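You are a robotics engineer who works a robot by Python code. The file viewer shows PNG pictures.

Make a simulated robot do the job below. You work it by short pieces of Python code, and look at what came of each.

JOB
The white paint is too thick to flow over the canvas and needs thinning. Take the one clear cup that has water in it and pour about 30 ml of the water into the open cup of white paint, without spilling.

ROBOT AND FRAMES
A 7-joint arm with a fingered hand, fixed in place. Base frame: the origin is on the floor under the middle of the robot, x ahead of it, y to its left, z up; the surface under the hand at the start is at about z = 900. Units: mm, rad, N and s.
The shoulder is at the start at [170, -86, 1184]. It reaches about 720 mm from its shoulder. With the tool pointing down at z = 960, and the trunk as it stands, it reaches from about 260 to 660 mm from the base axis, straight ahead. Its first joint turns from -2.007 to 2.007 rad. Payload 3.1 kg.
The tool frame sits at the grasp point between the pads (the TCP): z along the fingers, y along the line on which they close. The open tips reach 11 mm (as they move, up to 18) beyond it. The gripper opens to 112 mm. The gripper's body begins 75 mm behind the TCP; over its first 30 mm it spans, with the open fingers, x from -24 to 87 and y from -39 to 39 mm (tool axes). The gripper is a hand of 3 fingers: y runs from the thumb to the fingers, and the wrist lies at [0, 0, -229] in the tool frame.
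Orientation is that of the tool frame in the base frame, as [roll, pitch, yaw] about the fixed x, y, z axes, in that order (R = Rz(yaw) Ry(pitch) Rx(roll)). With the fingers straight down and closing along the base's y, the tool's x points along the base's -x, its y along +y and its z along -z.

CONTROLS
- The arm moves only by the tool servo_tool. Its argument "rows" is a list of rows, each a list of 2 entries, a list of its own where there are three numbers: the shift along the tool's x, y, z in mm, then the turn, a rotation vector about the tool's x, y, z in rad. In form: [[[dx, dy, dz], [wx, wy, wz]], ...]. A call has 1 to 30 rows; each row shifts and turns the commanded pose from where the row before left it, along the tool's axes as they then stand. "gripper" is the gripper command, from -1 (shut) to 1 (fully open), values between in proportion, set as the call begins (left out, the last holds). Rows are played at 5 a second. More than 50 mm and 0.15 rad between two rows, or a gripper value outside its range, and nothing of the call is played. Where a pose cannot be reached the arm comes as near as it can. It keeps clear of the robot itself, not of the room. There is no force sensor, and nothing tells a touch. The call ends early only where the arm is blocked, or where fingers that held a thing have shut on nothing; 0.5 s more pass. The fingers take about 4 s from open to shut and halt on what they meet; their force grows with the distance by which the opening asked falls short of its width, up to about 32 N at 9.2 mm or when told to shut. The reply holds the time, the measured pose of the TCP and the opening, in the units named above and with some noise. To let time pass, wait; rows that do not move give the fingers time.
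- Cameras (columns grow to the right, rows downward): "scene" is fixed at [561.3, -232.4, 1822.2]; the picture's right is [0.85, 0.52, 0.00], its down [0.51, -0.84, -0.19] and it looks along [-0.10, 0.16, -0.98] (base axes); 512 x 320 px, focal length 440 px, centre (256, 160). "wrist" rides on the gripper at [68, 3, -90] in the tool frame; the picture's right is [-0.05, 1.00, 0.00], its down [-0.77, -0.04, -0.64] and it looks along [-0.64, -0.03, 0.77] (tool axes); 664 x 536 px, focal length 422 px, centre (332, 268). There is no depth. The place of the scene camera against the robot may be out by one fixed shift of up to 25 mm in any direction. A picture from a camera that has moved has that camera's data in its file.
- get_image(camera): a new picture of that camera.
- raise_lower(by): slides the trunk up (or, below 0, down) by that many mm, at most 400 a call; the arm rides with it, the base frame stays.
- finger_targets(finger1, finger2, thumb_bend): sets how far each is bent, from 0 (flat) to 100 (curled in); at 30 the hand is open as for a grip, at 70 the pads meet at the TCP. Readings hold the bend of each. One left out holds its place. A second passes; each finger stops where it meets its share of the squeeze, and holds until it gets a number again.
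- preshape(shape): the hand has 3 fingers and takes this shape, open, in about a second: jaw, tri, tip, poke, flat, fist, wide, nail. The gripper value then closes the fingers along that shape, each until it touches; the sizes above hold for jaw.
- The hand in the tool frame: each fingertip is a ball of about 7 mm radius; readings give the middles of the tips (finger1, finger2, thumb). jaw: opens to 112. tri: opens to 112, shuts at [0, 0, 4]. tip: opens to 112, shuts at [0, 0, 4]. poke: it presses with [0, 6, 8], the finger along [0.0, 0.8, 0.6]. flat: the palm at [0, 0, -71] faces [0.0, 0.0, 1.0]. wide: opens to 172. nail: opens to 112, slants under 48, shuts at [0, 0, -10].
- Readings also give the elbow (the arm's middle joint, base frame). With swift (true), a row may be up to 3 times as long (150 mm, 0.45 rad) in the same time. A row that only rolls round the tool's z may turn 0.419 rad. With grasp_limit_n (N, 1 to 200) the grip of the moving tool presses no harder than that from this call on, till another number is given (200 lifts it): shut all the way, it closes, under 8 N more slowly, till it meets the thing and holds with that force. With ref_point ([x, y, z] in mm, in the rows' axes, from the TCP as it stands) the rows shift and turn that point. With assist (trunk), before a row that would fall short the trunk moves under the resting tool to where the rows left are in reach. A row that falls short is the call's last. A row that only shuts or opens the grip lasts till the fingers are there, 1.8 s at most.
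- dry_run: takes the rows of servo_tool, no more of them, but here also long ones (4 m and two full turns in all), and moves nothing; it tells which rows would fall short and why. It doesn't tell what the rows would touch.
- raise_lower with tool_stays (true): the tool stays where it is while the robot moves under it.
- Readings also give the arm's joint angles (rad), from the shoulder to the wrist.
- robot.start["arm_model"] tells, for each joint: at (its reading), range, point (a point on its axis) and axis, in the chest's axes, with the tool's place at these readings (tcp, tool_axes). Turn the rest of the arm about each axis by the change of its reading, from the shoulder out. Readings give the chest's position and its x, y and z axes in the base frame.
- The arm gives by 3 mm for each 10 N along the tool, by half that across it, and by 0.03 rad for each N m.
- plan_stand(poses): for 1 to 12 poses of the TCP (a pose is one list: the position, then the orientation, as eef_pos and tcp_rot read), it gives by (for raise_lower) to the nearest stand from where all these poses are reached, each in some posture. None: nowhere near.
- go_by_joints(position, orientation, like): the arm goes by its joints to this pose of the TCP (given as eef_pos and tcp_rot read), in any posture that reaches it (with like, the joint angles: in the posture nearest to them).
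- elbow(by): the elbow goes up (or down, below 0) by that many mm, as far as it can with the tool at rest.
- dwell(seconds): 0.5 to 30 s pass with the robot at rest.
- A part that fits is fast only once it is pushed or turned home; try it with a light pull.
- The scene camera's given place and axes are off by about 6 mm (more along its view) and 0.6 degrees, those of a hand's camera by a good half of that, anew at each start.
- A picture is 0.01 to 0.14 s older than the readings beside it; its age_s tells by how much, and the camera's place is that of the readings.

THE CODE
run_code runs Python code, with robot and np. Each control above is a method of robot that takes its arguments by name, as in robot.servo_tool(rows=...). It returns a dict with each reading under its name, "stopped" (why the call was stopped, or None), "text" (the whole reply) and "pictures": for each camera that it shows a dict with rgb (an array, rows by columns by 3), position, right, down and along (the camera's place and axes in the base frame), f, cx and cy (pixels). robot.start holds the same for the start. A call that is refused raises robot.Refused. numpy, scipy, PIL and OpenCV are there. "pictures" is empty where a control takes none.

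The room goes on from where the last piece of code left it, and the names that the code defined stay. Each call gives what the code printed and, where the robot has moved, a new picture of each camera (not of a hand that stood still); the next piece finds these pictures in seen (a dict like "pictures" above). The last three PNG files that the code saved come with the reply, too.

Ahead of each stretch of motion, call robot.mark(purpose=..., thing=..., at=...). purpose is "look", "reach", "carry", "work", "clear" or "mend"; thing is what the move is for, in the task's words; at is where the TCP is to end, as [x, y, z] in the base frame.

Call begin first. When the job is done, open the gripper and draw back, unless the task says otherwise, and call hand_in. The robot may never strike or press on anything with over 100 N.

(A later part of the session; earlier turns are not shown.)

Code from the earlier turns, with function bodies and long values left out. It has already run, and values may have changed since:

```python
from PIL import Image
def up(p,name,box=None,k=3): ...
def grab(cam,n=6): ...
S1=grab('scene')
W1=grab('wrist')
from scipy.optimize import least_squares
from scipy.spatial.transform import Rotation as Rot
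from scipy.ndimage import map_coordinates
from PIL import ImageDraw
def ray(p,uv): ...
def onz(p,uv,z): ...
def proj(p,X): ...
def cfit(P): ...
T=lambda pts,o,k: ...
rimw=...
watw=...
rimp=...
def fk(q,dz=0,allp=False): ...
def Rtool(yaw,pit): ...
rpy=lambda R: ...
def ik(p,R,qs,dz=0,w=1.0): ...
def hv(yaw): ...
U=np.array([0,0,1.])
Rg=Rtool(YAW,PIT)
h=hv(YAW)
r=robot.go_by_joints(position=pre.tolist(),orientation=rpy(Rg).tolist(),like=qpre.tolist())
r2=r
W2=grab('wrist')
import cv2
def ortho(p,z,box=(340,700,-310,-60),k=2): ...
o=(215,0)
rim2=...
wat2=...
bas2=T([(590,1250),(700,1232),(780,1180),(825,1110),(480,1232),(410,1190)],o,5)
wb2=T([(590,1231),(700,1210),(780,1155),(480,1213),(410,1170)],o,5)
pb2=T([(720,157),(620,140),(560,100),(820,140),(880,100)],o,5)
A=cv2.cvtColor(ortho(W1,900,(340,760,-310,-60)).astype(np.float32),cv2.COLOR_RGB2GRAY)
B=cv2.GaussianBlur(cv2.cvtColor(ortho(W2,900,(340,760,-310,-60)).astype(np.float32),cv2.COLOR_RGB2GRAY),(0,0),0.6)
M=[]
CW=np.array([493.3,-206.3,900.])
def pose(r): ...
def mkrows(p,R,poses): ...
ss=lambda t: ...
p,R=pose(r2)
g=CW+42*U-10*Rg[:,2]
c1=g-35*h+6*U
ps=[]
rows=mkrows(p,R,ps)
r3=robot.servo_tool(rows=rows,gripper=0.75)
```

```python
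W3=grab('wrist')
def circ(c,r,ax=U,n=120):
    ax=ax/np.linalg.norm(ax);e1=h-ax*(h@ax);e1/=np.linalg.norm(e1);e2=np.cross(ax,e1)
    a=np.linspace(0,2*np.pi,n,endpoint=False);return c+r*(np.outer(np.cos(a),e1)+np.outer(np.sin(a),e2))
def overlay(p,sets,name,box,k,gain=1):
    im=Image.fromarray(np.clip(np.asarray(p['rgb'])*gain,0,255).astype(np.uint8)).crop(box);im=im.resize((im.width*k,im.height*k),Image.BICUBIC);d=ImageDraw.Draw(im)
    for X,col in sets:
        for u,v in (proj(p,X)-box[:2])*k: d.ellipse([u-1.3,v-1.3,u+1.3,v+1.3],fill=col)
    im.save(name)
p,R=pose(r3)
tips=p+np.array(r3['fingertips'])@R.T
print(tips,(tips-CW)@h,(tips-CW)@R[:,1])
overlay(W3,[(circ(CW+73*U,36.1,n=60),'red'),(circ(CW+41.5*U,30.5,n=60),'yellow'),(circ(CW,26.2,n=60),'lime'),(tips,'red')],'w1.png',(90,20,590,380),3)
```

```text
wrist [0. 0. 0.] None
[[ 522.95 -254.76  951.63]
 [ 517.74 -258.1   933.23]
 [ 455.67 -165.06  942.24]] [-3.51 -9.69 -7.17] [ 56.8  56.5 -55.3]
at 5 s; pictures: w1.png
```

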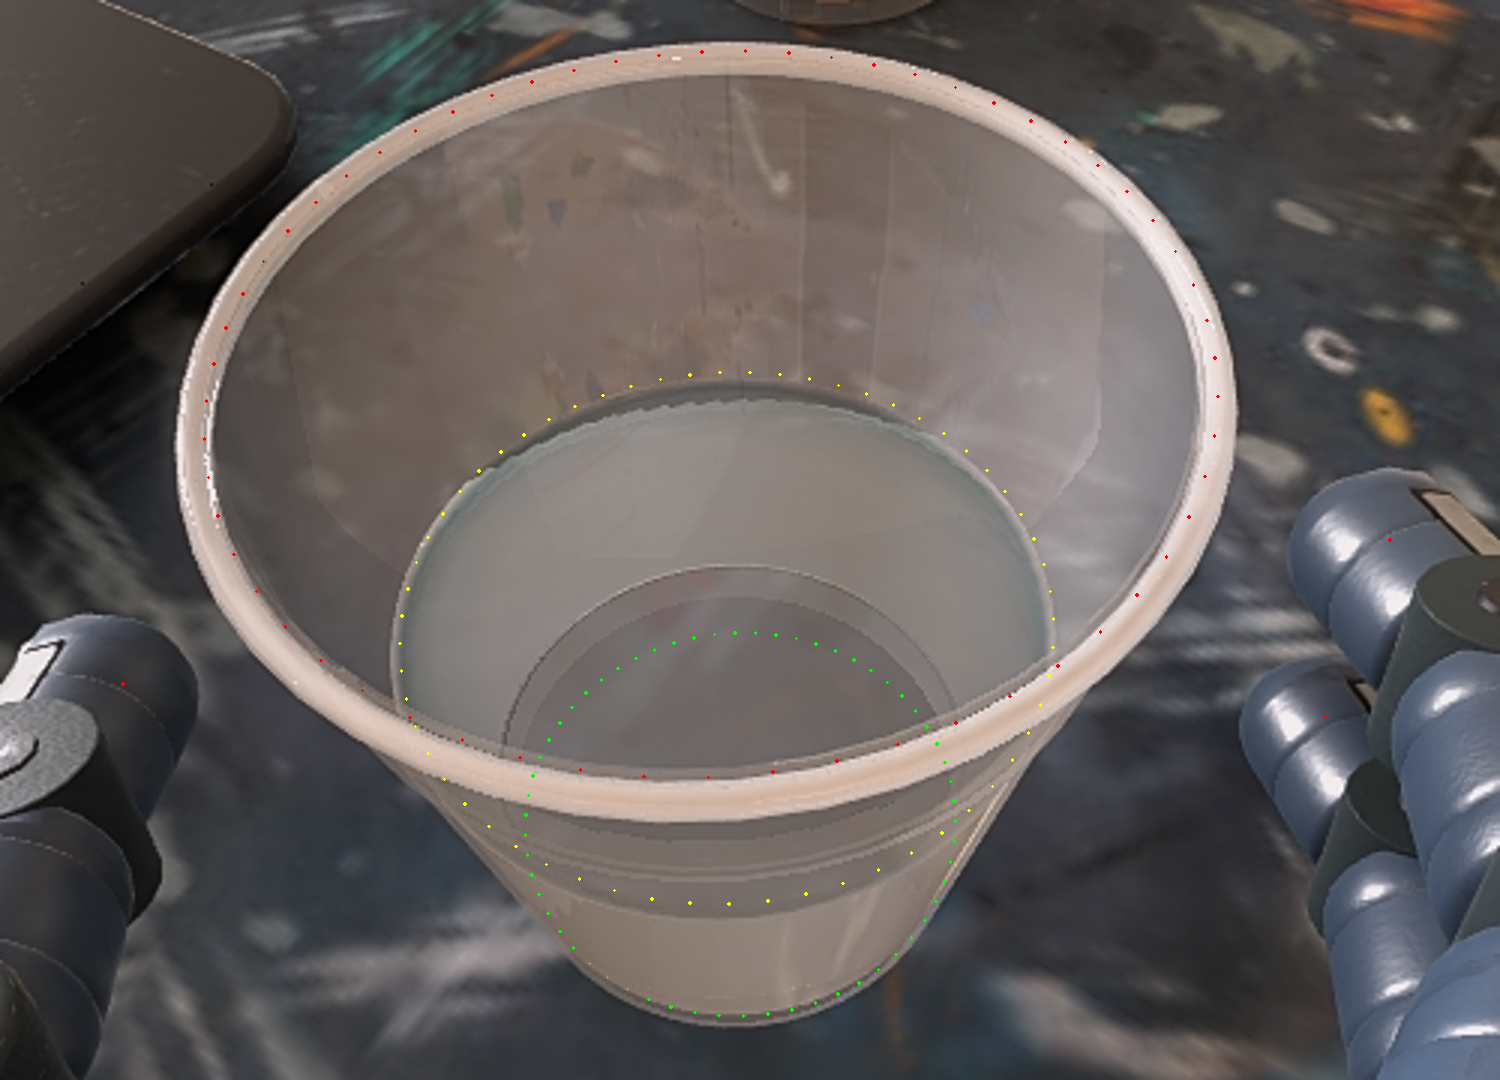

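```python
g2=p+6.5*h+0.5*U
Z=[[0,0,0],[0,0,0]]
rows=mkrows(p,R,[((p+g2)/2,R),(g2,R)])+[Z]*12
robot.mark(purpose='reach',thing='clear cup with water',at=g2.tolist())
r4=robot.servo_tool(rows=rows,gripper=-1,grasp_limit_n=5);print(g2,r4['text'])
```

```text
[ 490.52 -208.77  944.2 ] time: 8.0
eef_pos: [491.4, -208.6, 944.6]
tcp_rot: [3.135, -1.221, 0.62]
finger_gap: 55.9
shape: jaw
bend: [52.0, 53.0, 48.0]
fingertips: [[9.6, 32.0, 4.3], [-10.5, 30.8, 4.4], [-0.6, -38.7, 4.2]]
joint angles: [0.527, 0.574, 1.274, 1.751, 1.388, 1.239, -1.45]
elbow: [286.4, -279.3, 1241.3]
joints allow a turn about the tool's z of: [4.363, -2.443]
trunk travel left (down, up): [-781.0, 209.0]
chest position: [0.1, 0.6, 1207.0]
chest axes: [[1.0, 0.0, -0.0004], [0.0, 1.0, -0.0007], [0.0004, 0.0007, 1.0]]
at 8 s; pictures: scene, wrist
```

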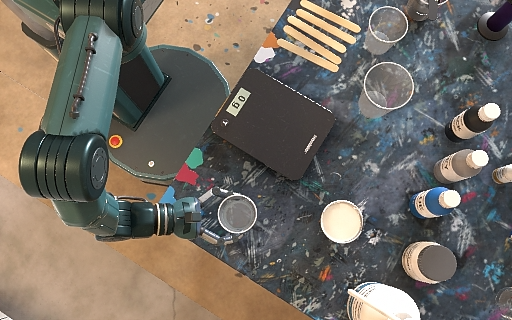

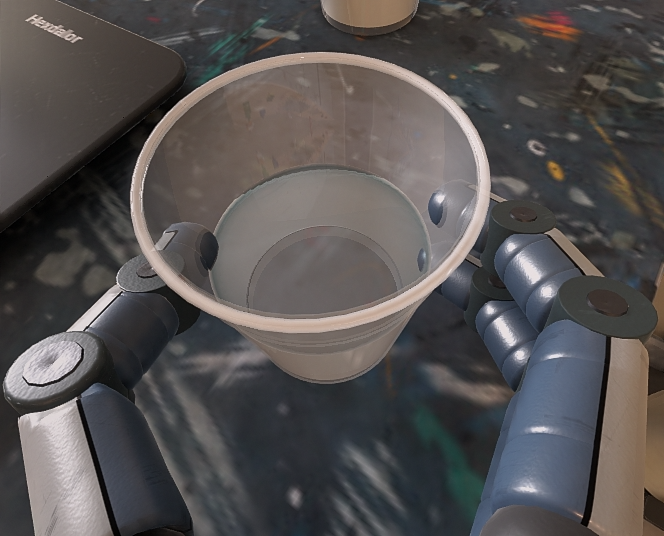

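```python
W4=grab('wrist')
from scipy.ndimage import gaussian_filter1d
def normals(uv):
    t=np.roll(uv,-1,0)-np.roll(uv,1,0);n=np.c_[t[:,1],-t[:,0]];n/=np.linalg.norm(n,axis=1)[:,None]
    return n*np.sign(((uv-uv.mean(0))*n).sum(1))[:,None]
def band(p,uv,w=16):
    G=np.asarray(p['rgb'],float)[...,0];n=normals(uv);t=np.arange(-w,w,0.25);I=[];O=[]
    for a,b in zip(uv,n):
        P=a+np.outer(t,b)-0.5;d=gaussian_filter1d(map_coordinates(G,[P[:,1],P[:,0]],order=1),3,order=1)
        best=max(((d[i]-d[i+k],i,k) for k in range(26,68) for i in [int(np.argmax(d[:-k]-d[k:]))]))
        I.append(a+t[best[1]]*b);O.append(a+t[best[1]+best[2]]*b)
    return np.array(I),np.array(O)
def raydist(p,uv,C):
    d=ray(p,uv);d/=np.linalg.norm(d,axis=1)[:,None];V=C-p['position']
    return np.sqrt(np.maximum((V**2).sum(1)[None]-(d@V.T)**2,0)).min(1)
def onplane(p,uv,c,ax):
    d=ray(p,uv);return p['position']+d*(((c-p['position'])@ax)/(d@ax))[:,None]
uv=proj(W3,circ(CW+73*U-1.3*h,36.3));I3,O3=band(W3,uv);M3=(I3+O3)/2
for z in [972,973,974,975]:print(z,cfit(onz(W3,M3,z)))
o=(90,20)
bas3=T([(735,1027),(650,1012),(580,968),(820,1012),(890,970),(935,915)],o,3)
wat3=T([(725,379),(600,397),(500,452),(425,540),(391,660),(850,391),(960,447),(1025,530),(1055,630),(725,918),(620,903),(530,865),(830,903),(920,865)],o,3)
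in3=T([(730,566),(640,581),(560,635),(510,720),(820,580),(900,630),(950,700)],o,3)
in3b=T([(735,597),(650,612),(570,668),(528,735),(820,612),(890,655),(935,710)],o,3)
print('base',cfit(onz(W3,bas3,900)))
for z in [940,941,942,943]:print('wat',z,cfit(onz(W3,wat3,z)))
for z in [903,906,909,912]:print('in',z,cfit(onz(W3,in3,z)),cfit(onz(W3,in3b,z)))
def enh(p,name,box,k,lo=40,hi=190):
    a=np.clip((np.asarray(p['rgb'],float)-lo)/(hi-lo)*255,0,255);up({'rgb':a},name,box,k)
enh(W3,'w1.png',(200,130,470,375),5)
enh(W4,'w2.png',(180,150,470,395),5)
```

```text
wrist [0. 0. 0.] None
972 [ 492.88 -206.08   36.88    0.07]
973 [ 492.02 -206.76   36.31    0.07]
974 [ 491.15 -207.43   35.75    0.07]
975 [ 490.29 -208.11   35.18    0.07]
base [ 492.42 -206.67   26.51    0.03]
wat 940 [ 493.39 -205.93   31.31    0.27]
wat 941 [ 492.8  -206.39   30.98    0.27]
wat 942 [ 492.21 -206.84   30.66    0.26]
wat 943 [ 491.63 -207.3    30.34    0.26]
in 903 [ 498.67 -201.33   27.96    0.2 ] [ 496.01 -203.72   26.14    0.17]
in 906 [ 497.27 -202.42   27.33    0.2 ] [ 494.68 -204.75   25.56    0.16]
in 909 [ 495.88 -203.51   26.71    0.19] [ 493.35 -205.79   24.97    0.16]
in 912 [ 494.49 -204.6    26.08    0.19] [ 492.02 -206.83   24.39    0.16]
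at 8 s; pictures: w1.png, w2.png
```

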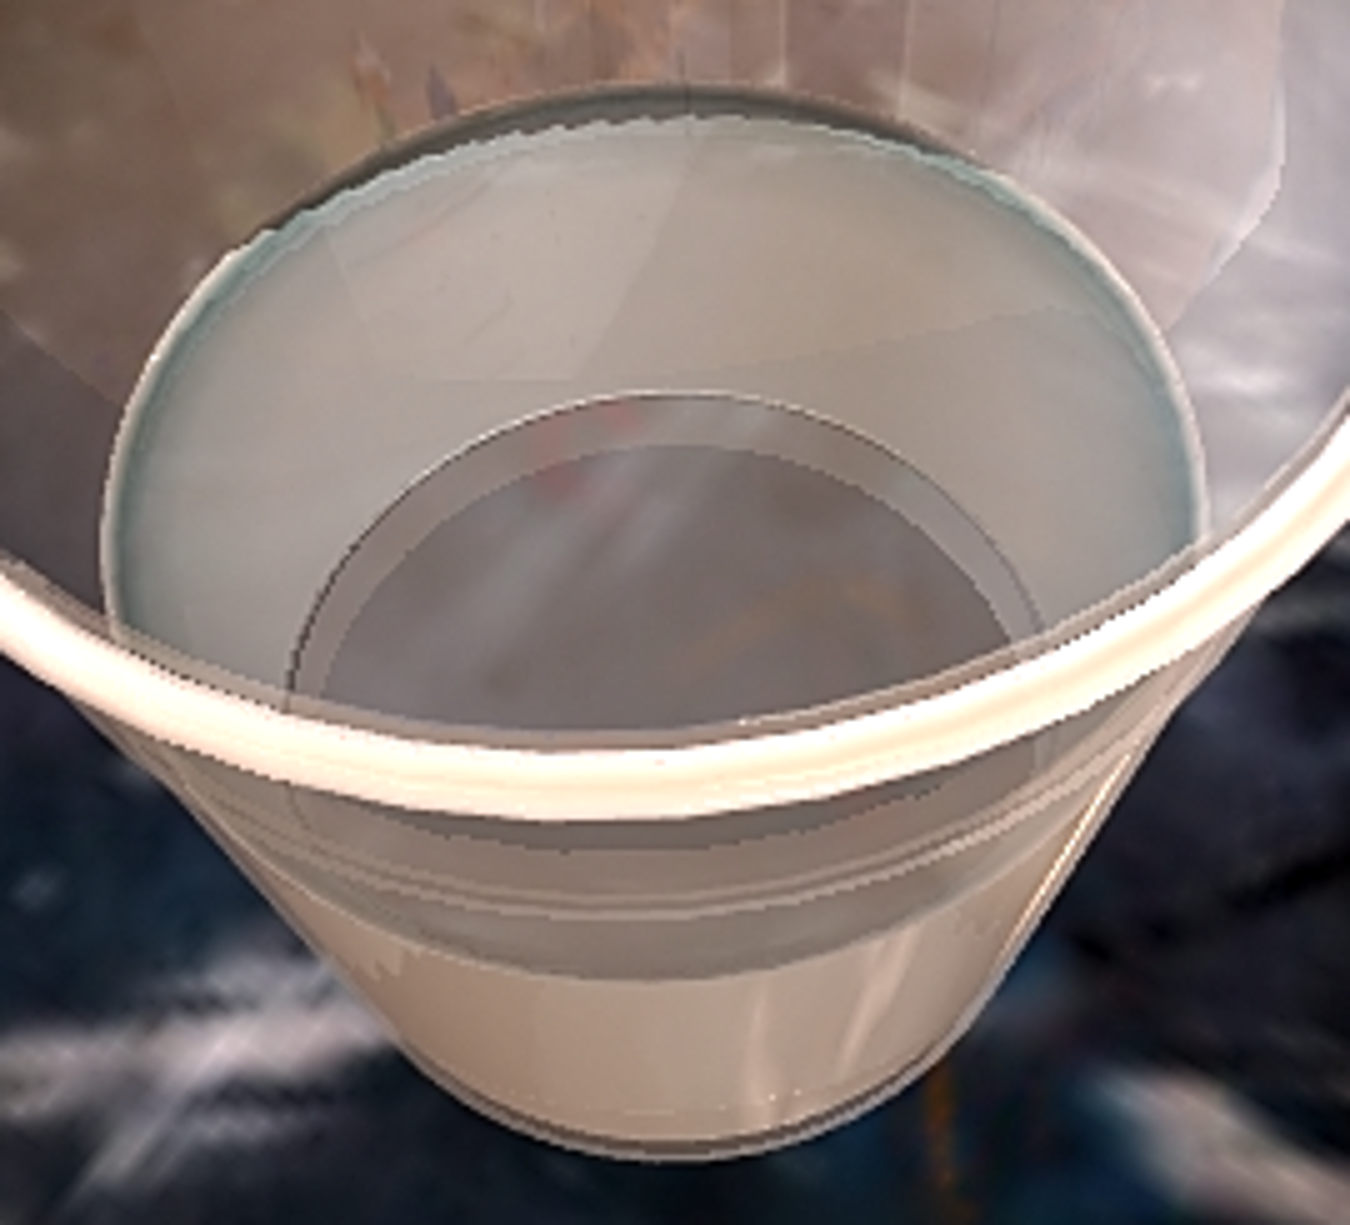

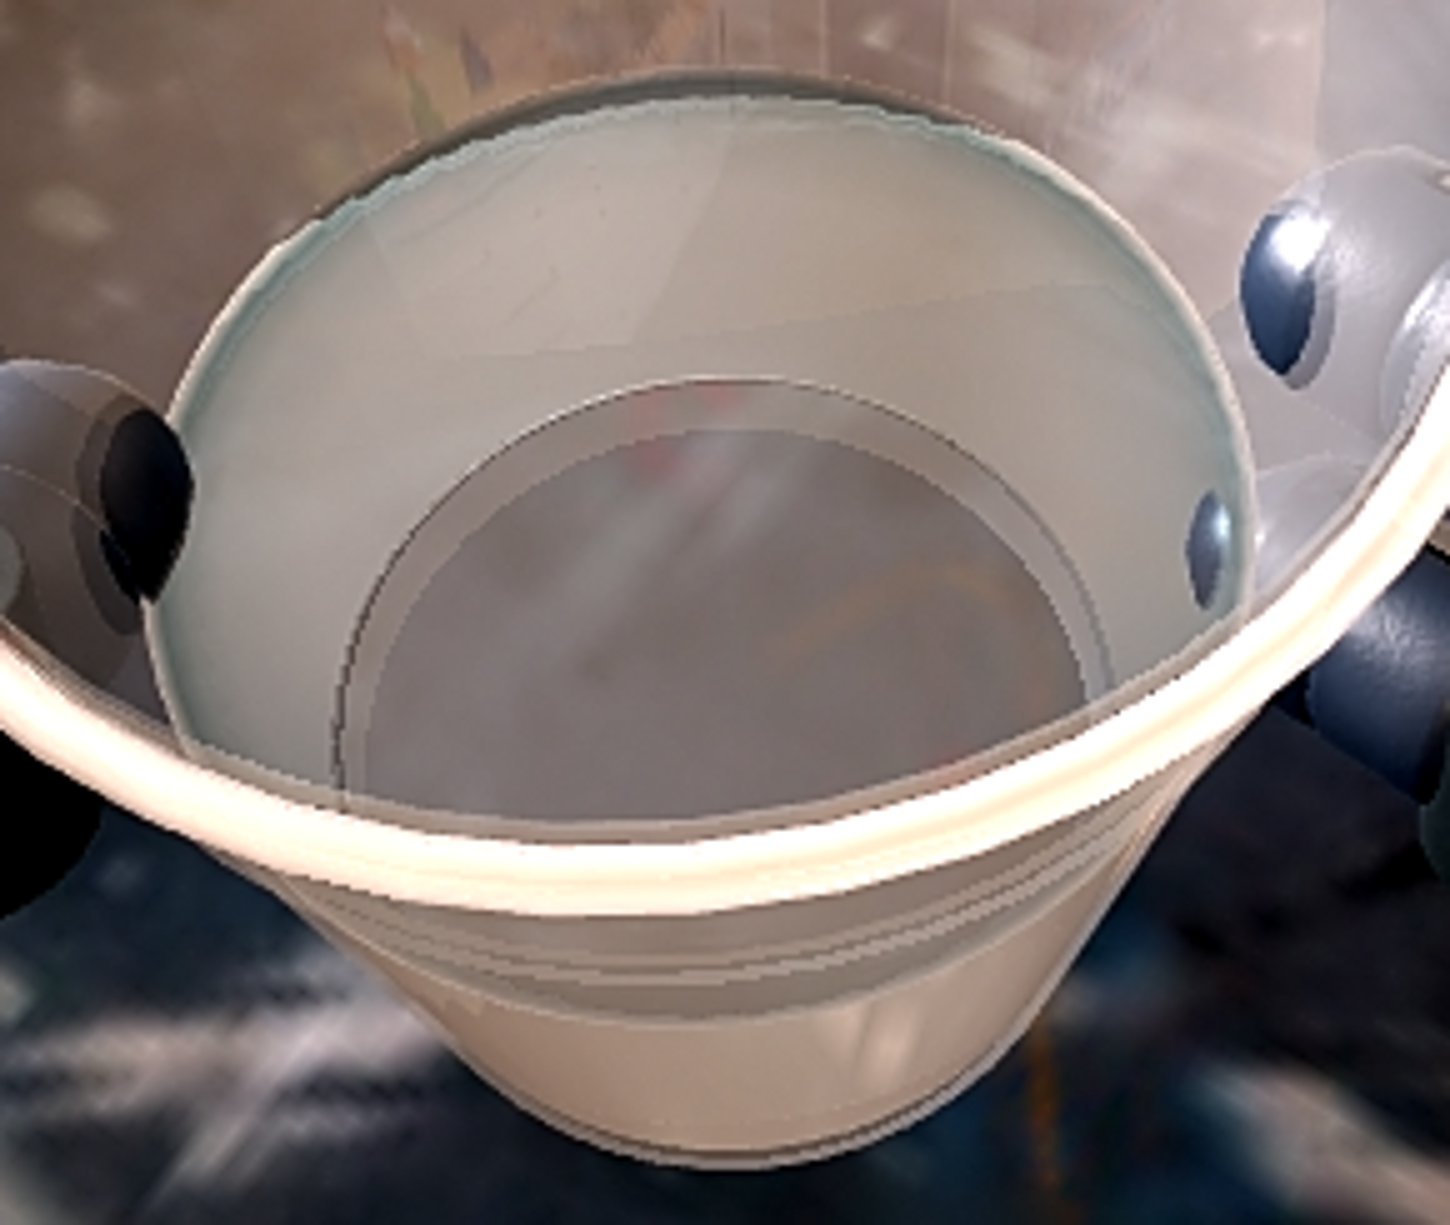

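```python
def refr(p,uv,zw,z,n=1.33):
    P=onz(p,uv,zw);d=ray(p,uv);d/=np.linalg.norm(d,axis=1)[:,None];d[:,:2]/=n;d[:,2]=-np.sqrt(1-(d[:,:2]**2).sum(1))
    return P+d*((z-zw)/d[:,2])[:,None]
for z in [900,902,904,905,906]:print(z,cfit(refr(W3,in3,941,z)),cfit(refr(W3,in3b,941,z)))
pin=T([(720,125),(630,112),(570,85),(820,108),(880,72)],(215,0),5)
for z in [903,904,905,906]:print('paint floor',z,cfit(onz(W2,pin,z)))
RR=36.55;HR=72.6
def fitrim(p,c,ax,mask=None,verbose=True):
    for it in range(3):
        uv=proj(p,circ(c,RR,ax));I,O=band(p,uv,22 if it==0 else 14)
        ok=np.ones(len(uv),bool) if mask is None else mask(uv)
        Mi=((I+O)/2)[ok]
        def f(x):
            a=Rot.from_rotvec(x[3:]).apply(ax);P=onplane(p,Mi,c+x[:3],a);k=80/np.linalg.norm(P-p['position'],axis=1)
            return np.r_[(np.linalg.norm(P-c-x[:3],axis=1)-RR)*k,x[3:]@ax]
        q=least_squares(f,np.zeros(6),loss='cauchy',f_scale=0.5 if it==0 else 0.1);c=c+q.x[:3];ax=Rot.from_rotvec(q.x[3:]).apply(ax)
    if verbose: print('rim',c,'tilt fwd',np.degrees(np.arctan2(ax@h,ax[2])).round(2),'side',np.degrees(np.arcsin(ax@np.cross(U,h))).round(2),'res',np.median(abs(q.fun)).round(3))
    return c,ax
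c3,a3=fitrim(W3,np.array([492.4,-206.6,972.6]),U)
c4,a4=fitrim(W4,np.array([491,-204,972.6]),U)
o=(180,150)
wat4=T([(730,67),(560,90),(420,148),(280,242),(185,385),(900,88),(1060,165),(1180,295),(1245,450),(1252,580),(165,700),(680,1025),(520,1000),(850,1000),(1000,930)],o,5)
bas4=T([(730,1171),(600,1150),(490,1085),(860,1150),(970,1090),(1030,1030)],o,5)
print(cfit(onz(W4,bas4,900)))
for z in [941,942,943]:print('wat',z,cfit(onz(W4,wat4,z)))
ZF=4.5;HT=73.6;rin=lambda z:26.0+(z-4.5)*(35.2-26.0)/(73.6-4.5)
zz=np.linspace(ZF,HT,1400);rr_=rin(zz)
def vol_plane(th,zc):
    # liquid under the level plane that cuts the cup's axis at zc, cup tilted by th
    t=np.tan(np.radians(max(th,1e-3)));u=np.clip((zz-zc)/t/rr_,-1,1)
    return np.mean(rr_**2*(np.arccos(u)-u*np.sqrt(1-u*u)))*(HT-ZF)/1000
def vol_lip(th,head=0): return vol_plane(th,HT-rin(HT)*np.tan(np.radians(th))+head/np.cos(np.radians(th)))
V0=vol_plane(0,41.2);print('V0',V0,rin(41.5))
for th in range(42,64,2):print(th,round(V0-vol_lip(th),1),round(V0-vol_lip(th,1),1),round(V0-vol_lip(th,2),1))
pl=T([(490,350),(400,365),(320,410),(580,365),(660,410),(225,590),(270,705),(370,780),(480,803),(600,785),(700,715),(750,610)],(290,210),9)
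for z in [972,974,976,978]:print('paint',z,cfit(onz(W1,pl,z)))
for z in [986,987]: print('prim',z,cfit(onz(W1,rimp,z)))
```

```text
900 [ 493.4  -205.45   26.15    0.16] [ 491.09 -207.55   24.53    0.13]
902 [ 492.8  -205.92   25.85    0.16] [ 490.51 -208.     24.24    0.13]
904 [ 492.19 -206.39   25.55    0.16] [ 489.92 -208.46   23.96    0.13]
905 [ 491.89 -206.63   25.4     0.16] [ 489.63 -208.68   23.82    0.13]
906 [ 491.59 -206.87   25.26    0.16] [ 489.34 -208.91   23.68    0.13]
paint floor 903 [ 667.79 -113.19   28.23    0.18]
paint floor 904 [ 666.17 -114.2    28.07    0.18]
paint floor 905 [ 664.54 -115.2    27.91    0.18]
paint floor 906 [ 662.92 -116.21   27.75    0.18]
rim [ 492.44 -206.42  972.45] tilt fwd -0.22 side 0.0 res 0.024
rim [ 490.81 -203.52  971.78] tilt fwd -1.31 side -0.09 res 0.028
[ 489.62 -204.66   25.78    0.03]
wat 941 [ 490.55 -203.75   30.72    0.29]
wat 942 [ 490.04 -204.18   30.4     0.29]
wat 943 [ 489.54 -204.62   30.09    0.28]
V0 93.56084010091595 30.926193921852388
42 -7.2 -11.3 -15.5
44 -0.9 -5.2 -9.4
46 5.6 1.3 -3.0
48 12.4 8.0 3.6
50 19.5 15.1 10.6
52 26.5 22.2 17.7
54 33.4 29.1 24.8
56 40.0 35.9 31.6
58 46.2 42.3 38.2
60 52.2 48.4 44.5
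62 57.8 54.2 50.4
paint 972 [ 664.38 -114.56   37.83    1.57]
paint 974 [ 662.67 -114.56   37.63    1.57]
paint 976 [ 660.96 -114.56   37.43    1.56]
paint 978 [ 659.25 -114.56   37.24    1.55]
prim 986 [ 664.64 -115.17   38.39    0.32]
prim 987 [ 663.76 -115.17   38.29    0.32]
at 8 s; pictures: none, as the robot has not moved
```

```python
p4,R4=pose(r4)
side=np.cross(U,h)
ct=R4.T@(c4-p4);at=R4.T@a4
PR=np.array([664.4,-115.5,986.3]);PRr=38.35
def lip_of(c,a):
    e=h-a*(h@a);return c+RR*e/np.linalg.norm(e)
lt=R4.T@(lip_of(c4,a4)-p4)
def clearance(p,R):
    c=p+R@ct;a=R@at
    P=np.vstack([circ(c-a*d,36.0-d*(36-26.5)/HR,a,60) for d in np.linspace(0,HR,30)]+[circ(c,37.8,a,60)])
    rho=np.hypot(*(P[:,:2]-PR[:2]).T);dz=P[:,2]-PR[2]
    return np.min(np.hypot(np.maximum(rho-PRr,0),np.maximum(dz,0)))-1.3
def tiltR(d,R): return Rot.from_rotvec(side*np.radians(d)).as_matrix()@R
L0=p4+R4@lt;L1=PR-22*h+32*U
B=[L0,L0+55*U,L1-90*h+14*U,L1]
bez=lambda B,u:(1-u)**3*B[0]+3*u*(1-u)**2*B[1]+3*u*u*(1-u)*B[2]+u**3*B[3]
ps=[]
for t in np.linspace(0,1,25)[1:]:
    u=ss(t);L=bez(B,u);th=37*ss(np.clip((t-0.3)/0.7,0,1));Rt=tiltR(th,R4);ps.append((L-Rt@lt,Rt))
    print(round(th,1),ps[-1][0],round(clearance(*ps[-1]),1))
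rows=mkrows(p4,R4,ps)
d=robot.dry_run(rows=rows)['text'];print(d)
assert d.startswith('every row') and min(clearance(*x) for x in ps)>7
robot.mark(purpose='carry',thing='clear cup with water',at=ps[-1][0].tolist())
r5=robot.servo_tool(rows=rows);print(r5['text']);cmd=ps[-1]
```

```text
0.0 [ 491.4  -208.6   945.43] 117.2
0.0 [ 491.46 -208.6   947.79] 117.2
0.0 [ 491.69 -208.58  951.41] 117.0
0.0 [ 492.24 -208.53  956.01] 116.4
0.0 [ 493.32 -208.43  961.25] 115.5
0.0 [ 495.09 -208.22  966.82] 114.1
0.0 [ 497.72 -207.84  972.42] 112.1
0.2 [ 501.25 -207.3   977.95] 109.5
1.2 [ 505.57 -206.62  983.51] 106.0
2.7 [ 510.77 -205.7   988.89] 101.5
4.8 [ 516.89 -204.4   993.93] 96.0
7.3 [ 523.9  -202.6   998.52] 89.5
10.2 [ 531.74 -200.23 1002.61] 82.1
13.3 [ 540.28 -197.23 1006.17] 73.9
16.5 [ 549.35 -193.6  1009.2 ] 65.2
19.8 [ 558.72 -189.39 1011.73] 56.2
23.1 [ 568.15 -184.71 1013.8 ] 47.0
26.2 [ 577.33 -179.75 1015.45] 38.1
29.1 [ 585.97 -174.74 1016.75] 30.0
31.7 [ 593.72 -169.95 1017.74] 22.9
33.9 [ 600.28 -165.7  1018.47] 17.1
35.6 [ 605.31 -162.32 1018.97] 12.8
36.6 [ 608.53 -160.11 1019.27] 10.2
37.0 [ 609.65 -159.32 1019.38] 9.2
every row is in reach
fingertips at the last pose, as now bent (base frame): [[636.0, -180.0, 1021.0], [622.0, -189.0, 1010.0], [588.0, -127.0, 1016.0]]
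time: 13.8
eef_pos: [609.4, -159.7, 1018.8]
tcp_rot: [-3.141, -0.583, 0.609]
finger_gap: 55.9
shape: jaw
bend: [52.0, 53.0, 48.0]
fingertips: [[9.6, 32.0, 4.3], [-10.5, 30.8, 4.4], [-0.6, -38.7, 4.2]]
joint angles: [0.293, 0.26, 0.759, 1.635, 0.892, 0.707, -0.279]
elbow: [352.6, -140.9, 1349.6]
joints allow a turn about the tool's z of: [3.142, -2.793]
trunk travel left (down, up): [-781.0, 209.0]
chest position: [0.8, 1.5, 1205.6]
chest axes: [[1.0, 0.0, -0.001], [0.0, 1.0, -0.0011], [0.001, 0.0011, 1.0]]
at 14 s; pictures: scene, wrist
```

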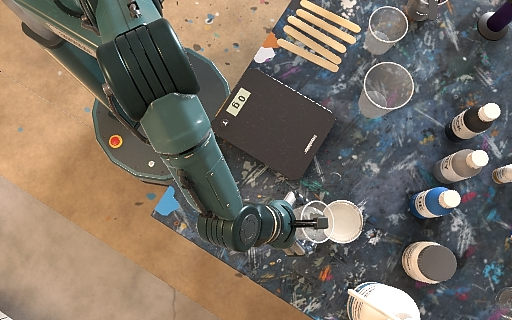

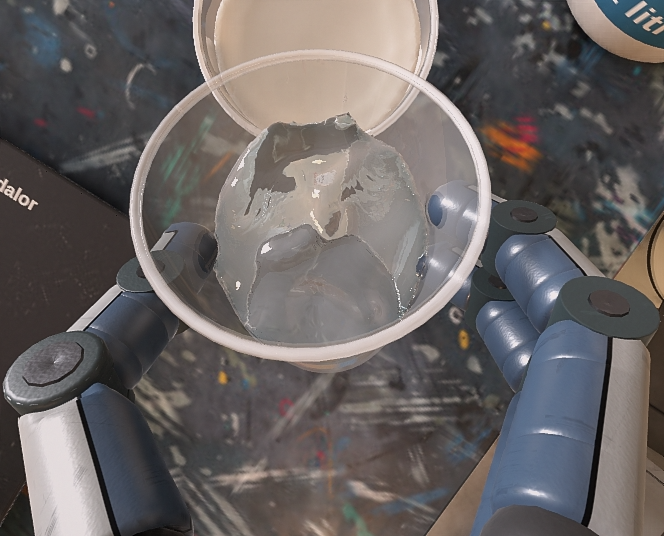

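```python
W5a=seen['wrist'];W5=grab('wrist')
p5,R5=pose(r5)
def initrim(p,pts,c,ax):
    def f(x):
        a=Rot.from_rotvec(x[3:]).apply(ax);P=onplane(p,pts,c+x[:3],a)
        return np.r_[np.linalg.norm(P-c-x[:3],axis=1)-RR,x[3:]@ax]
    q=least_squares(f,np.zeros(6));return c+q.x[:3],Rot.from_rotvec(q.x[3:]).apply(ax)
c,a=initrim(W5,[(315,55),(420,83),(486,195),(440,303),(305,354),(175,310),(135,215),(200,92)],p5+R5@ct,R5@at)
for P in ([r5['pictures']['wrist']] if 'wrist' in r5['pictures'] else [])+[W5a,W5]:
    c5,a5=fitrim(P,c,a)
print('expected',p5+R5@ct,np.degrees(np.arctan2((R5@at)@h,(R5@at)[2])))
print(R5.T@(c5-p5),ct,'lip',lip_of(c5,a5)-PR)
overlay(W5,[(circ(c5,RR,a5,n=60),'red'),(circ(PR,PRr,n=60),'blue'),(circ(c5-HR*a5,26.5,a5,n=60),'lime')],'w1.png',(90,0,590,400),3)
```

```text
wrist [0. 0. 0.] None
rim [ 618.87 -146.7  1040.46] tilt fwd 28.63 side -0.16 res 0.022
rim [ 615.27 -149.39 1041.41] tilt fwd 22.49 side -0.24 res 0.021
expected [ 621.76 -145.68 1039.19] 35.24651775338976
[ 21.39  -5.11 -12.97] [26.38 -4.43 -7.02] lip [-21.5  -14.46  41.13]
at 21 s; pictures: w1.png
```

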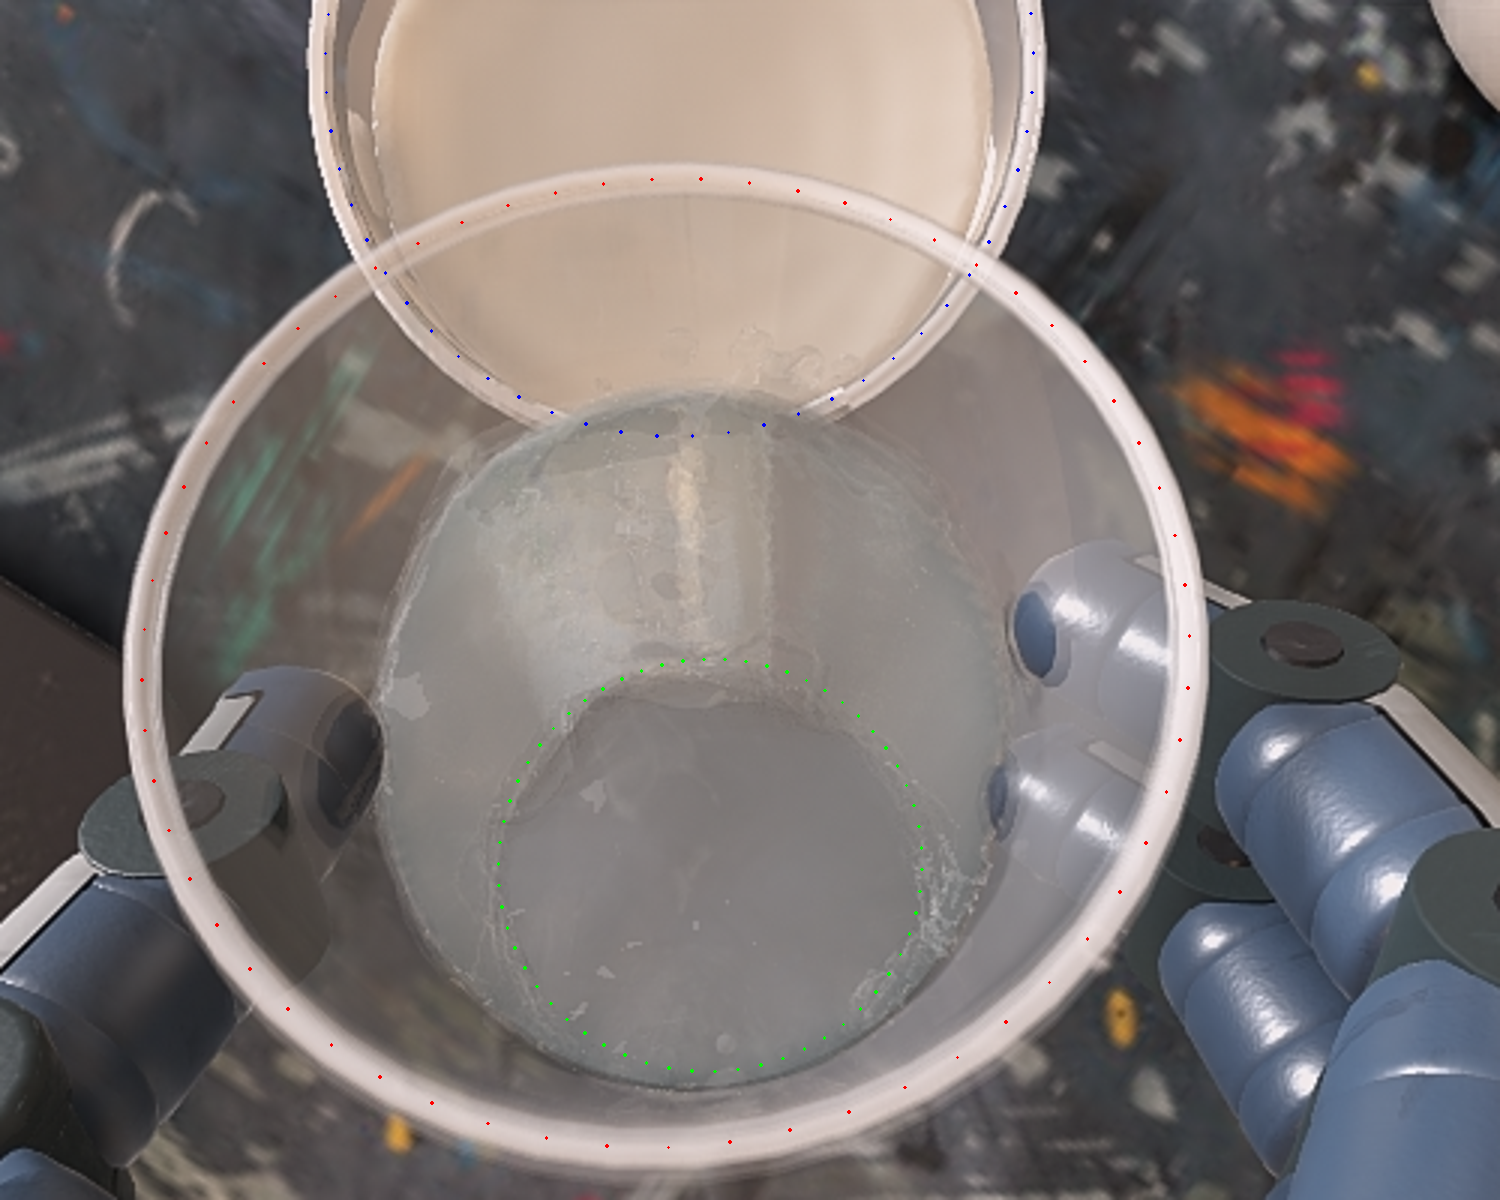

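```python
import time,re
robot.mark(purpose='mend',thing='clear cup with water',at=cmd[0].tolist())
def snap():
    r=robot.get_image(camera='wrist');p=r['pictures']['wrist'];p['txt']=r['text'];return p
Pa=[snap()]
r6=robot.servo_tool(rows=[Z,Z],gripper=-1,grasp_limit_n=10)
Pa+=[snap() for i in range(4)]
r6b=robot.dwell(seconds=0.5)
Pa+=[snap()]
print(r6['text']);print(r6b['time'],Pa[-1]['txt'])
c,a=c5,a5
t0=time.time()
for P in Pa: c,a=fitrim(P,c,a)
print(time.time()-t0)
```

```text
time: 22.4
eef_pos: [609.3, -159.7, 1018.8]
tcp_rot: [-3.141, -0.583, 0.609]
finger_gap: 54.5
shape: jaw
bend: [52.0, 53.0, 48.0]
fingertips: [[9.6, 32.0, 4.3], [-9.8, 30.0, 4.1], [-0.7, -37.9, 4.2]]
joint angles: [0.293, 0.26, 0.759, 1.635, 0.892, 0.707, -0.279]
elbow: [352.6, -140.9, 1349.6]
joints allow a turn about the tool's z of: [3.142, -2.793]
trunk travel left (down, up): [-781.0, 209.0]
chest position: [0.8, 1.5, 1205.6]
chest axes: [[1.0, 0.0, -0.001], [0.0, 1.0, -0.0011], [0.001, 0.0011, 1.0]]
25.2 taken
rim [ 613.89 -150.33 1041.73] tilt fwd 19.34 side -0.08 res 0.025
rim [ 613.32 -150.8  1040.84] tilt fwd 17.19 side -0.11 res 0.021
rim [ 613.58 -150.63 1040.74] tilt fwd 17.93 side -0.16 res 0.021
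rim [ 613.56 -150.65 1040.75] tilt fwd 17.86 side -0.17 res 0.022
rim [ 613.56 -150.65 1040.76] tilt fwd 17.87 side -0.16 res 0.021
rim [ 613.56 -150.65 1040.76] tilt fwd 17.87 side -0.16 res 0.021
0.3629772663116455
at 26 s; pictures: scene, wrist
```

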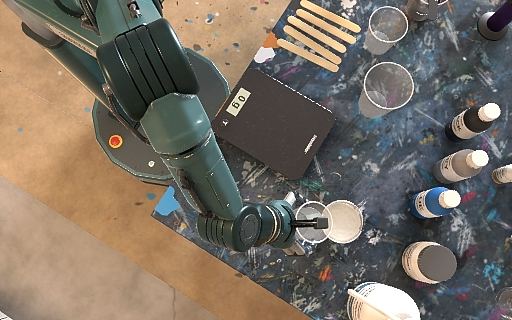

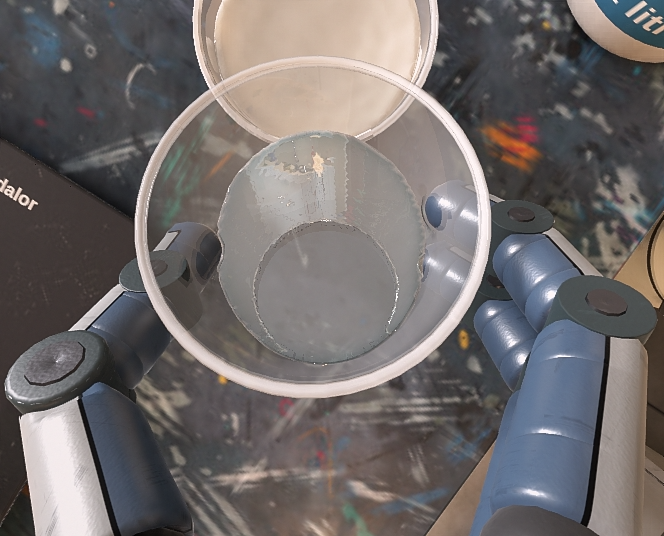

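```python
W6=grab('wrist',4);p6,R6=pose(r6b)
c6,a6=fitrim(W6,c,a)
ct=R6.T@(c6-p6);at=R6.T@a6;lt=R6.T@(lip_of(c6,a6)-p6)
print(ct,at,'clear',clearance(p6,R6))
tilt=lambda a:np.degrees(np.arctan2(a@h,a[2]))
from scipy.optimize import brentq
def waterline(c,a,V,n=60):
    th=np.degrees(np.arccos(a[2]));zc=brentq(lambda z:vol_plane(th,z)-V,-30,70)
    e1=-U+a*a[2];e1/=np.linalg.norm(e1);e2=np.cross(a,e1);b=c-HR*a;t=np.tan(np.radians(th));k=rin(1)-rin(0);P=[]
    for ph in np.linspace(0,2*np.pi,n,endpoint=False):
        z=(zc+t*np.cos(ph)*rin(0))/(1-t*np.cos(ph)*k)
        if z>=ZF:P.append(b+z*a+rin(z)*(np.cos(ph)*e1+np.sin(ph)*e2))
        else:P.append(b+ZF*a+(ZF-zc)/t*e1+rin(ZF)*np.sin(ph)*e2)
    return np.array(P)
prin=lambda z:27.4+(z-905)*(37.0-27.4)/(987.3-905)
overlay(W6,[(waterline(c6,a6,V0),'yellow'),(circ(PR,PRr,n=60),'blue'),(circ(np.r_[PR[:2],970],prin(970),n=60),'red')],'w1.png',(160,0,480,400),4)
from scipy.interpolate import PchipInterpolator as PC
th6=tilt(a6);L6=lip_of(c6,a6)-PR
fb=PC([th6,30,41,48,55,62],[-(L6@h),22,16,12.5,11,11]);fh=PC([th6,30,41,48,55,62],[L6[2],38.5,34,30,24.5,21])
def pourpose(th):
    Rt=tiltR(th-tilt(R6@at),R6);L=PR-fb(th)*h+fh(th)*U;return L-Rt@lt,Rt
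q=np.array(r6b['joint angles']);ps=[]
for th in [th6,24,30,36,41,45,48,52,55,58]:
    x=pourpose(th);ps.append(x);q,e=ik(*x,q,0,0.3);print(round(th,1),x[0],round(clearance(*x),1),q,round(e,2))
print(robot.dry_run(rows=mkrows(p6,R6,ps))['text'])
print('nozzle',onz(S1,[(349,290)],1150),onz(W1,[(246,402)],1150),onz(S1,[(349,290)],1120),onz(W1,[(246,402)],1120))
```

```text
wrist [0. 0. 0.] None
rim [ 613.56 -150.65 1040.76] tilt fwd 17.88 side -0.17 res 0.022
[ 19.38  -5.07 -13.52] [ 0.78  0.   -0.63] clear 7.558225230957366
17.9 [ 609.53 -160.13 1018.8 ] 7.6 [ 0.29  0.26  0.76  1.63  0.88  0.71 -0.27] 0.0
24 [ 610.71 -159.3  1021.14] 9.0 [ 0.26  0.24  0.76  1.55  0.67  0.73 -0.03] 0.0
30 [ 612.59 -157.98 1023.44] 9.7 [0.23 0.23 0.78 1.45 0.47 0.79 0.19] 0.0
36 [ 615.31 -156.08 1025.8 ] 9.9 [0.2  0.21 0.81 1.33 0.3  0.88 0.37] 0.0
41 [ 617.97 -154.22 1027.52] 9.9 [0.18 0.19 0.86 1.21 0.18 0.98 0.49] 0.0
45 [ 620.28 -152.6  1028.45] 9.6 [0.17 0.17 0.91 1.1  0.1  1.07 0.58] 0.0
48 [ 621.83 -151.52 1028.86] 9.3 [0.17 0.14 0.96 1.   0.05 1.15 0.63] 0.0
52 [ 623.55 -150.31 1028.6 ] 8.7 [ 0.17  0.11  1.03  0.85 -0.01  1.26  0.68] 0.0
55 [ 624.57 -149.6  1028.51] 8.3 [ 0.18  0.08  1.11  0.71 -0.05  1.37  0.71] 0.0
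58 [ 625.38 -149.03 1028.92] 8.7 [ 0.19  0.04  1.22  0.49 -0.09  1.51  0.74] 0.0
every row is in reach
fingertips at the last pose, as now bent (base frame): [[651.0, -170.0, 1024.0], [634.0, -180.0, 1026.0], [603.0, -119.0, 1025.0]]
nozzle [[ 711.75 -215.55 1150.  ]] [[ 651.83 -203.19 1150.  ]] [[ 718.47 -214.8  1120.  ]] [[ 697.67 -216.07 1120.  ]]
at 26 s; pictures: scene, wrist, w1.png
```

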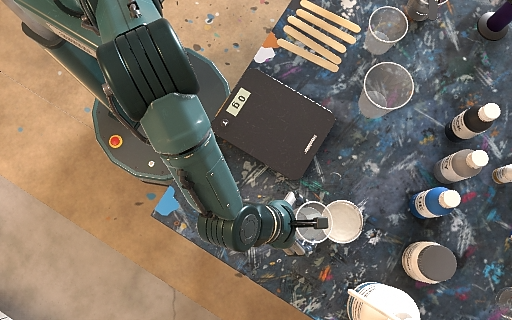

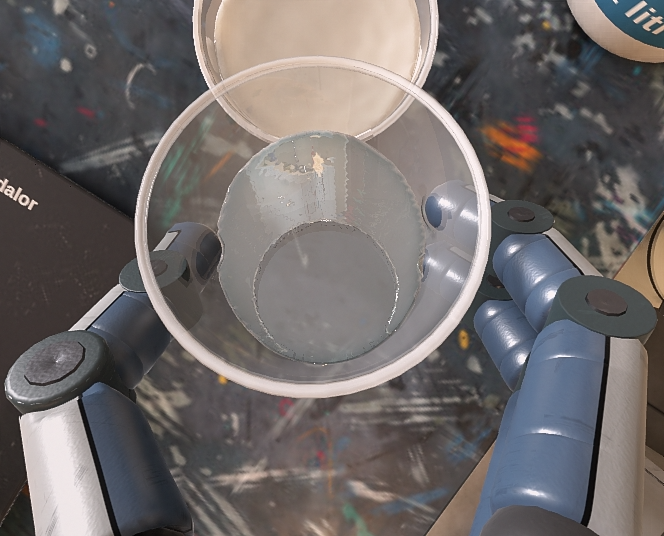

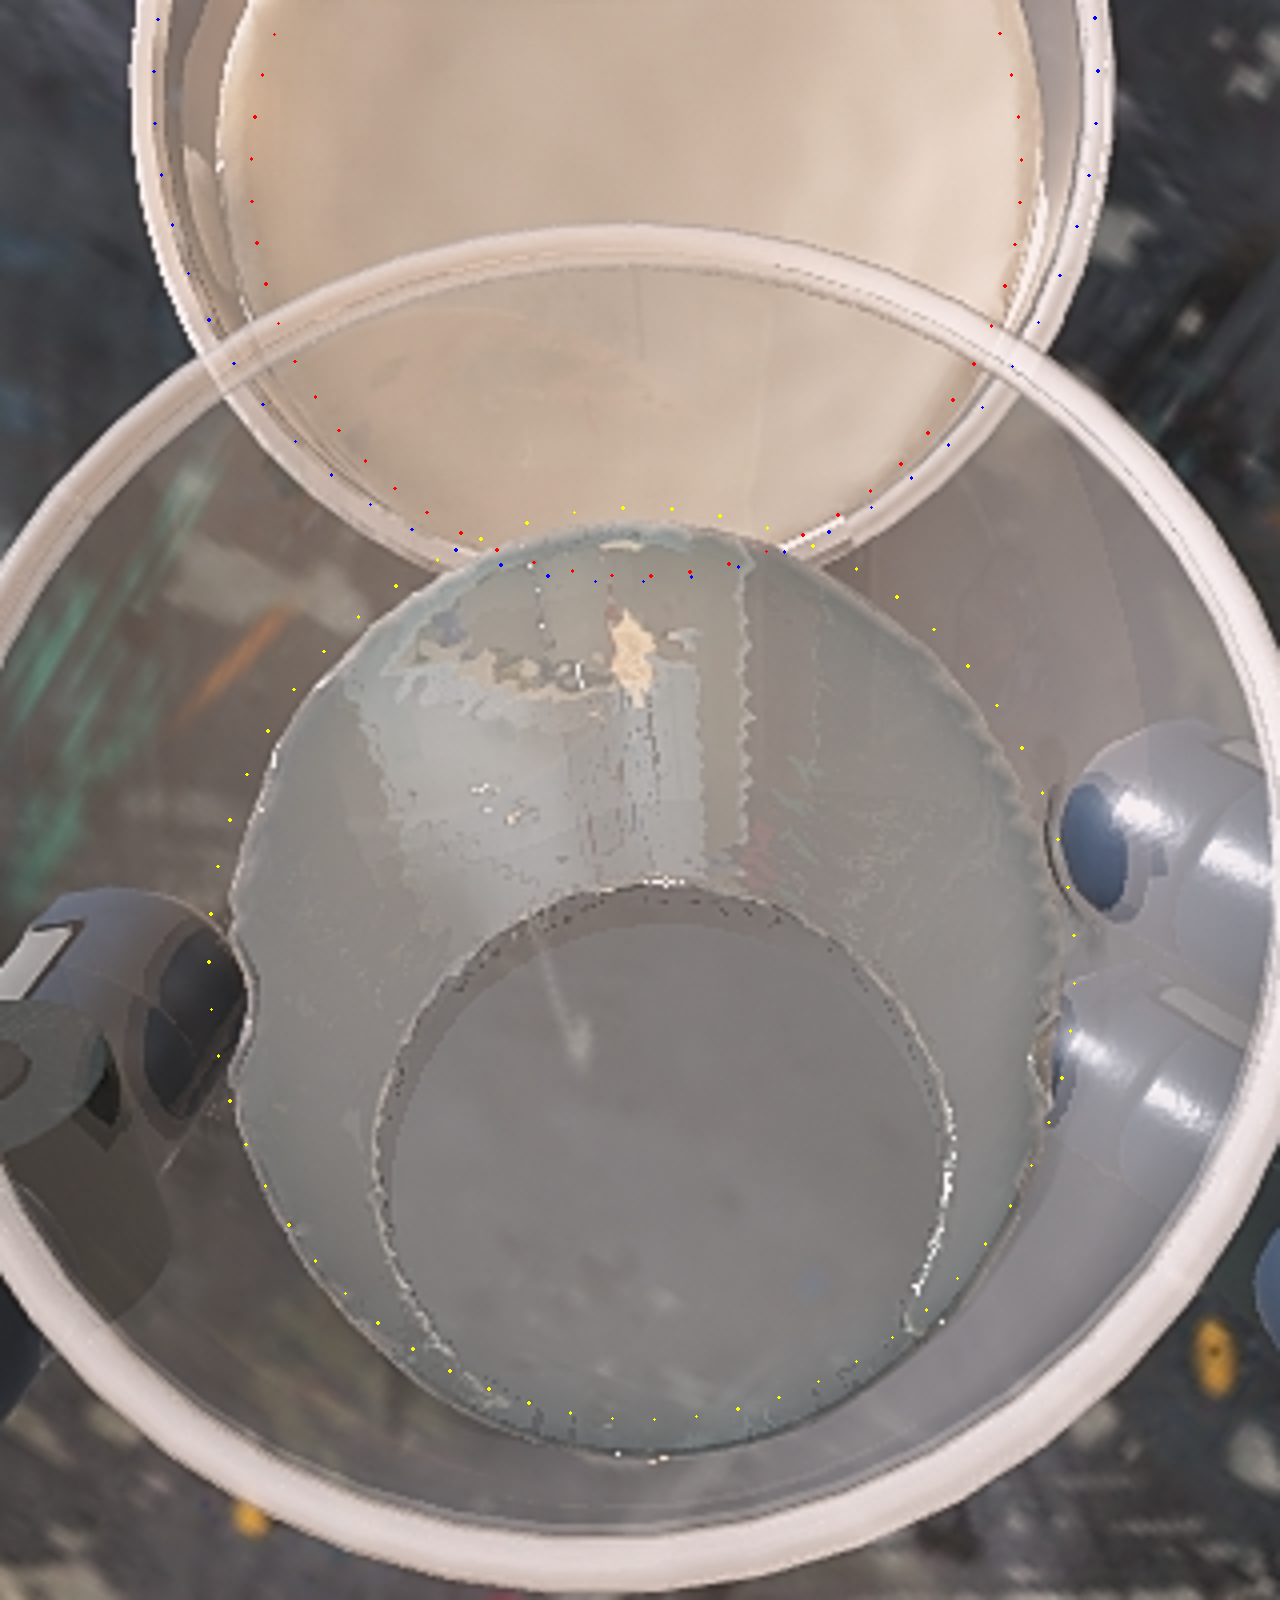

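```python
o=(160,0)
fl6=T([(655,880),(550,908),(460,970),(398,1070),(375,1170),(395,1270),(440,1345),(770,898),(860,950),(920,1030),(953,1130),(940,1230),(912,1305)],o,4)
wl6=T([(640,520),(500,545),(400,607),(315,688),(262,795),(232,900),(232,1090),(265,1200),(330,1295),(430,1390),(540,1443),(650,1457),(770,1430),(880,1370),(970,1285),(1030,1170),(1062,980),(1040,840),(990,730),(900,625),(780,550)],o,4)
def wallhit(p,uv,c,a):
    b=c-HR*a;out=[]
    for d in ray(p,uv):
        d=d/np.linalg.norm(d);t0=((c-p['position'])@a)/(d@a)
        def f(t):
            v=p['position']+t*d-b;z=v@a;return np.linalg.norm(v-z*a)-rin(z)
        try:out.append(p['position']+brentq(f,t0,t0+200)*d)
        except: out.append(np.full(3,np.nan))
    return np.array(out)
zw=waterline(c6,a6,V0)[0,2];print('zw',zw,wallhit(W6,wl6,c6,a6)[:,2])
def floorfit(p,uv,zw,c,a):
    P=onz(p,uv,zw);d=ray(p,uv);d/=np.linalg.norm(d,axis=1)[:,None];d[:,:2]/=1.33;d[:,2]=-np.sqrt(1-(d[:,:2]**2).sum(1))
    b=c-(HR-ZF)*a;Q=P+d*(((b-P)@a)/(d@a))[:,None]-b
    e1=h-a*(h@a);e1/=np.linalg.norm(e1);e2=np.cross(a,e1);q=np.c_[Q@e1,Q@e2];f=cfit(q);return f,np.hypot(*(q-f[:2]).T)
print(floorfit(W6,fl6,zw,c6,a6));print(floorfit(W3,in3,941,c3,a3))
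P=onz(W6,wl6,zw)-(c6-HR*a6);z=P@a6;print(np.c_[z,np.linalg.norm(P-np.outer(z,a6),axis=1)-rin(z)].T)
P=onz(W3,wat3,941.5)-(c3-HR*a3);z=P@a3;print(np.c_[z,np.linalg.norm(P-np.outer(z,a3),axis=1)-rin(z)].T)
# rim tube thickness gives the distance of near and far rim, independent of roundness
for W,c_,a_ in [(W3,c3,a3),(W6,c6,a6)]:
    I,O=band(W,proj(W,circ(c_,RR,a_)),14);C=circ(c_,RR,a_,3000)
    print((raydist(W,I,C)+raydist(W,O,C)).reshape(12,10).mean(1))
```

```text
zw 1010.6916021192752 [1009.49 1009.49 1008.76 1008.93 1007.95 1007.99 1009.8  1012.37 1014.05 1019.94 1025.58 1027.97 1024.74 1019.86 1016.06 1010.79 1007.93 1007.8
 1008.02 1008.36 1008.98]
(array([-4.6 , -0.14, 25.08,  0.22]), array([25.21, 24.85, 24.85, 24.73, 25.25, 25.28, 25.28, 25.24, 25.37, 25.09, 25.21, 24.68, 24.96]))
(array([-0.63,  0.16, 25.51,  0.16]), array([25.36, 25.79, 25.56, 25.38, 25.45, 25.36, 25.69]))
[[51.15 50.75 49.53 47.89 45.65 43.4  39.21 36.71 34.51 32.27 30.98 30.6  31.16 32.49 34.38 36.93 41.1  44.14 46.51 48.78 50.42]
 [-0.75 -0.76 -1.19 -1.04 -1.48 -1.33 -0.35  0.56  0.92  2.    2.7   2.8   2.11  1.45  1.    0.02 -0.9  -1.17 -1.26 -1.25 -1.01]]
[[41.54 41.55 41.57 41.62 41.67 41.55 41.58 41.62 41.66 41.77 41.76 41.75 41.77 41.75]
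 [-0.77 -0.1  -0.24 -0.43 -0.08  0.01  0.16 -0.31 -0.03  0.12 -0.27 -0.5   0.3   0.46]]
[2.44 2.53 2.54 2.37 2.37 2.28 2.33 2.41 2.38 2.32 2.35 2.42]
[2.11 2.45 2.41 2.4  2.5  2.46 2.54 2.5  2.51 2.46 2.09 1.88]
at 26 s; pictures: none, as the robot has not moved
```

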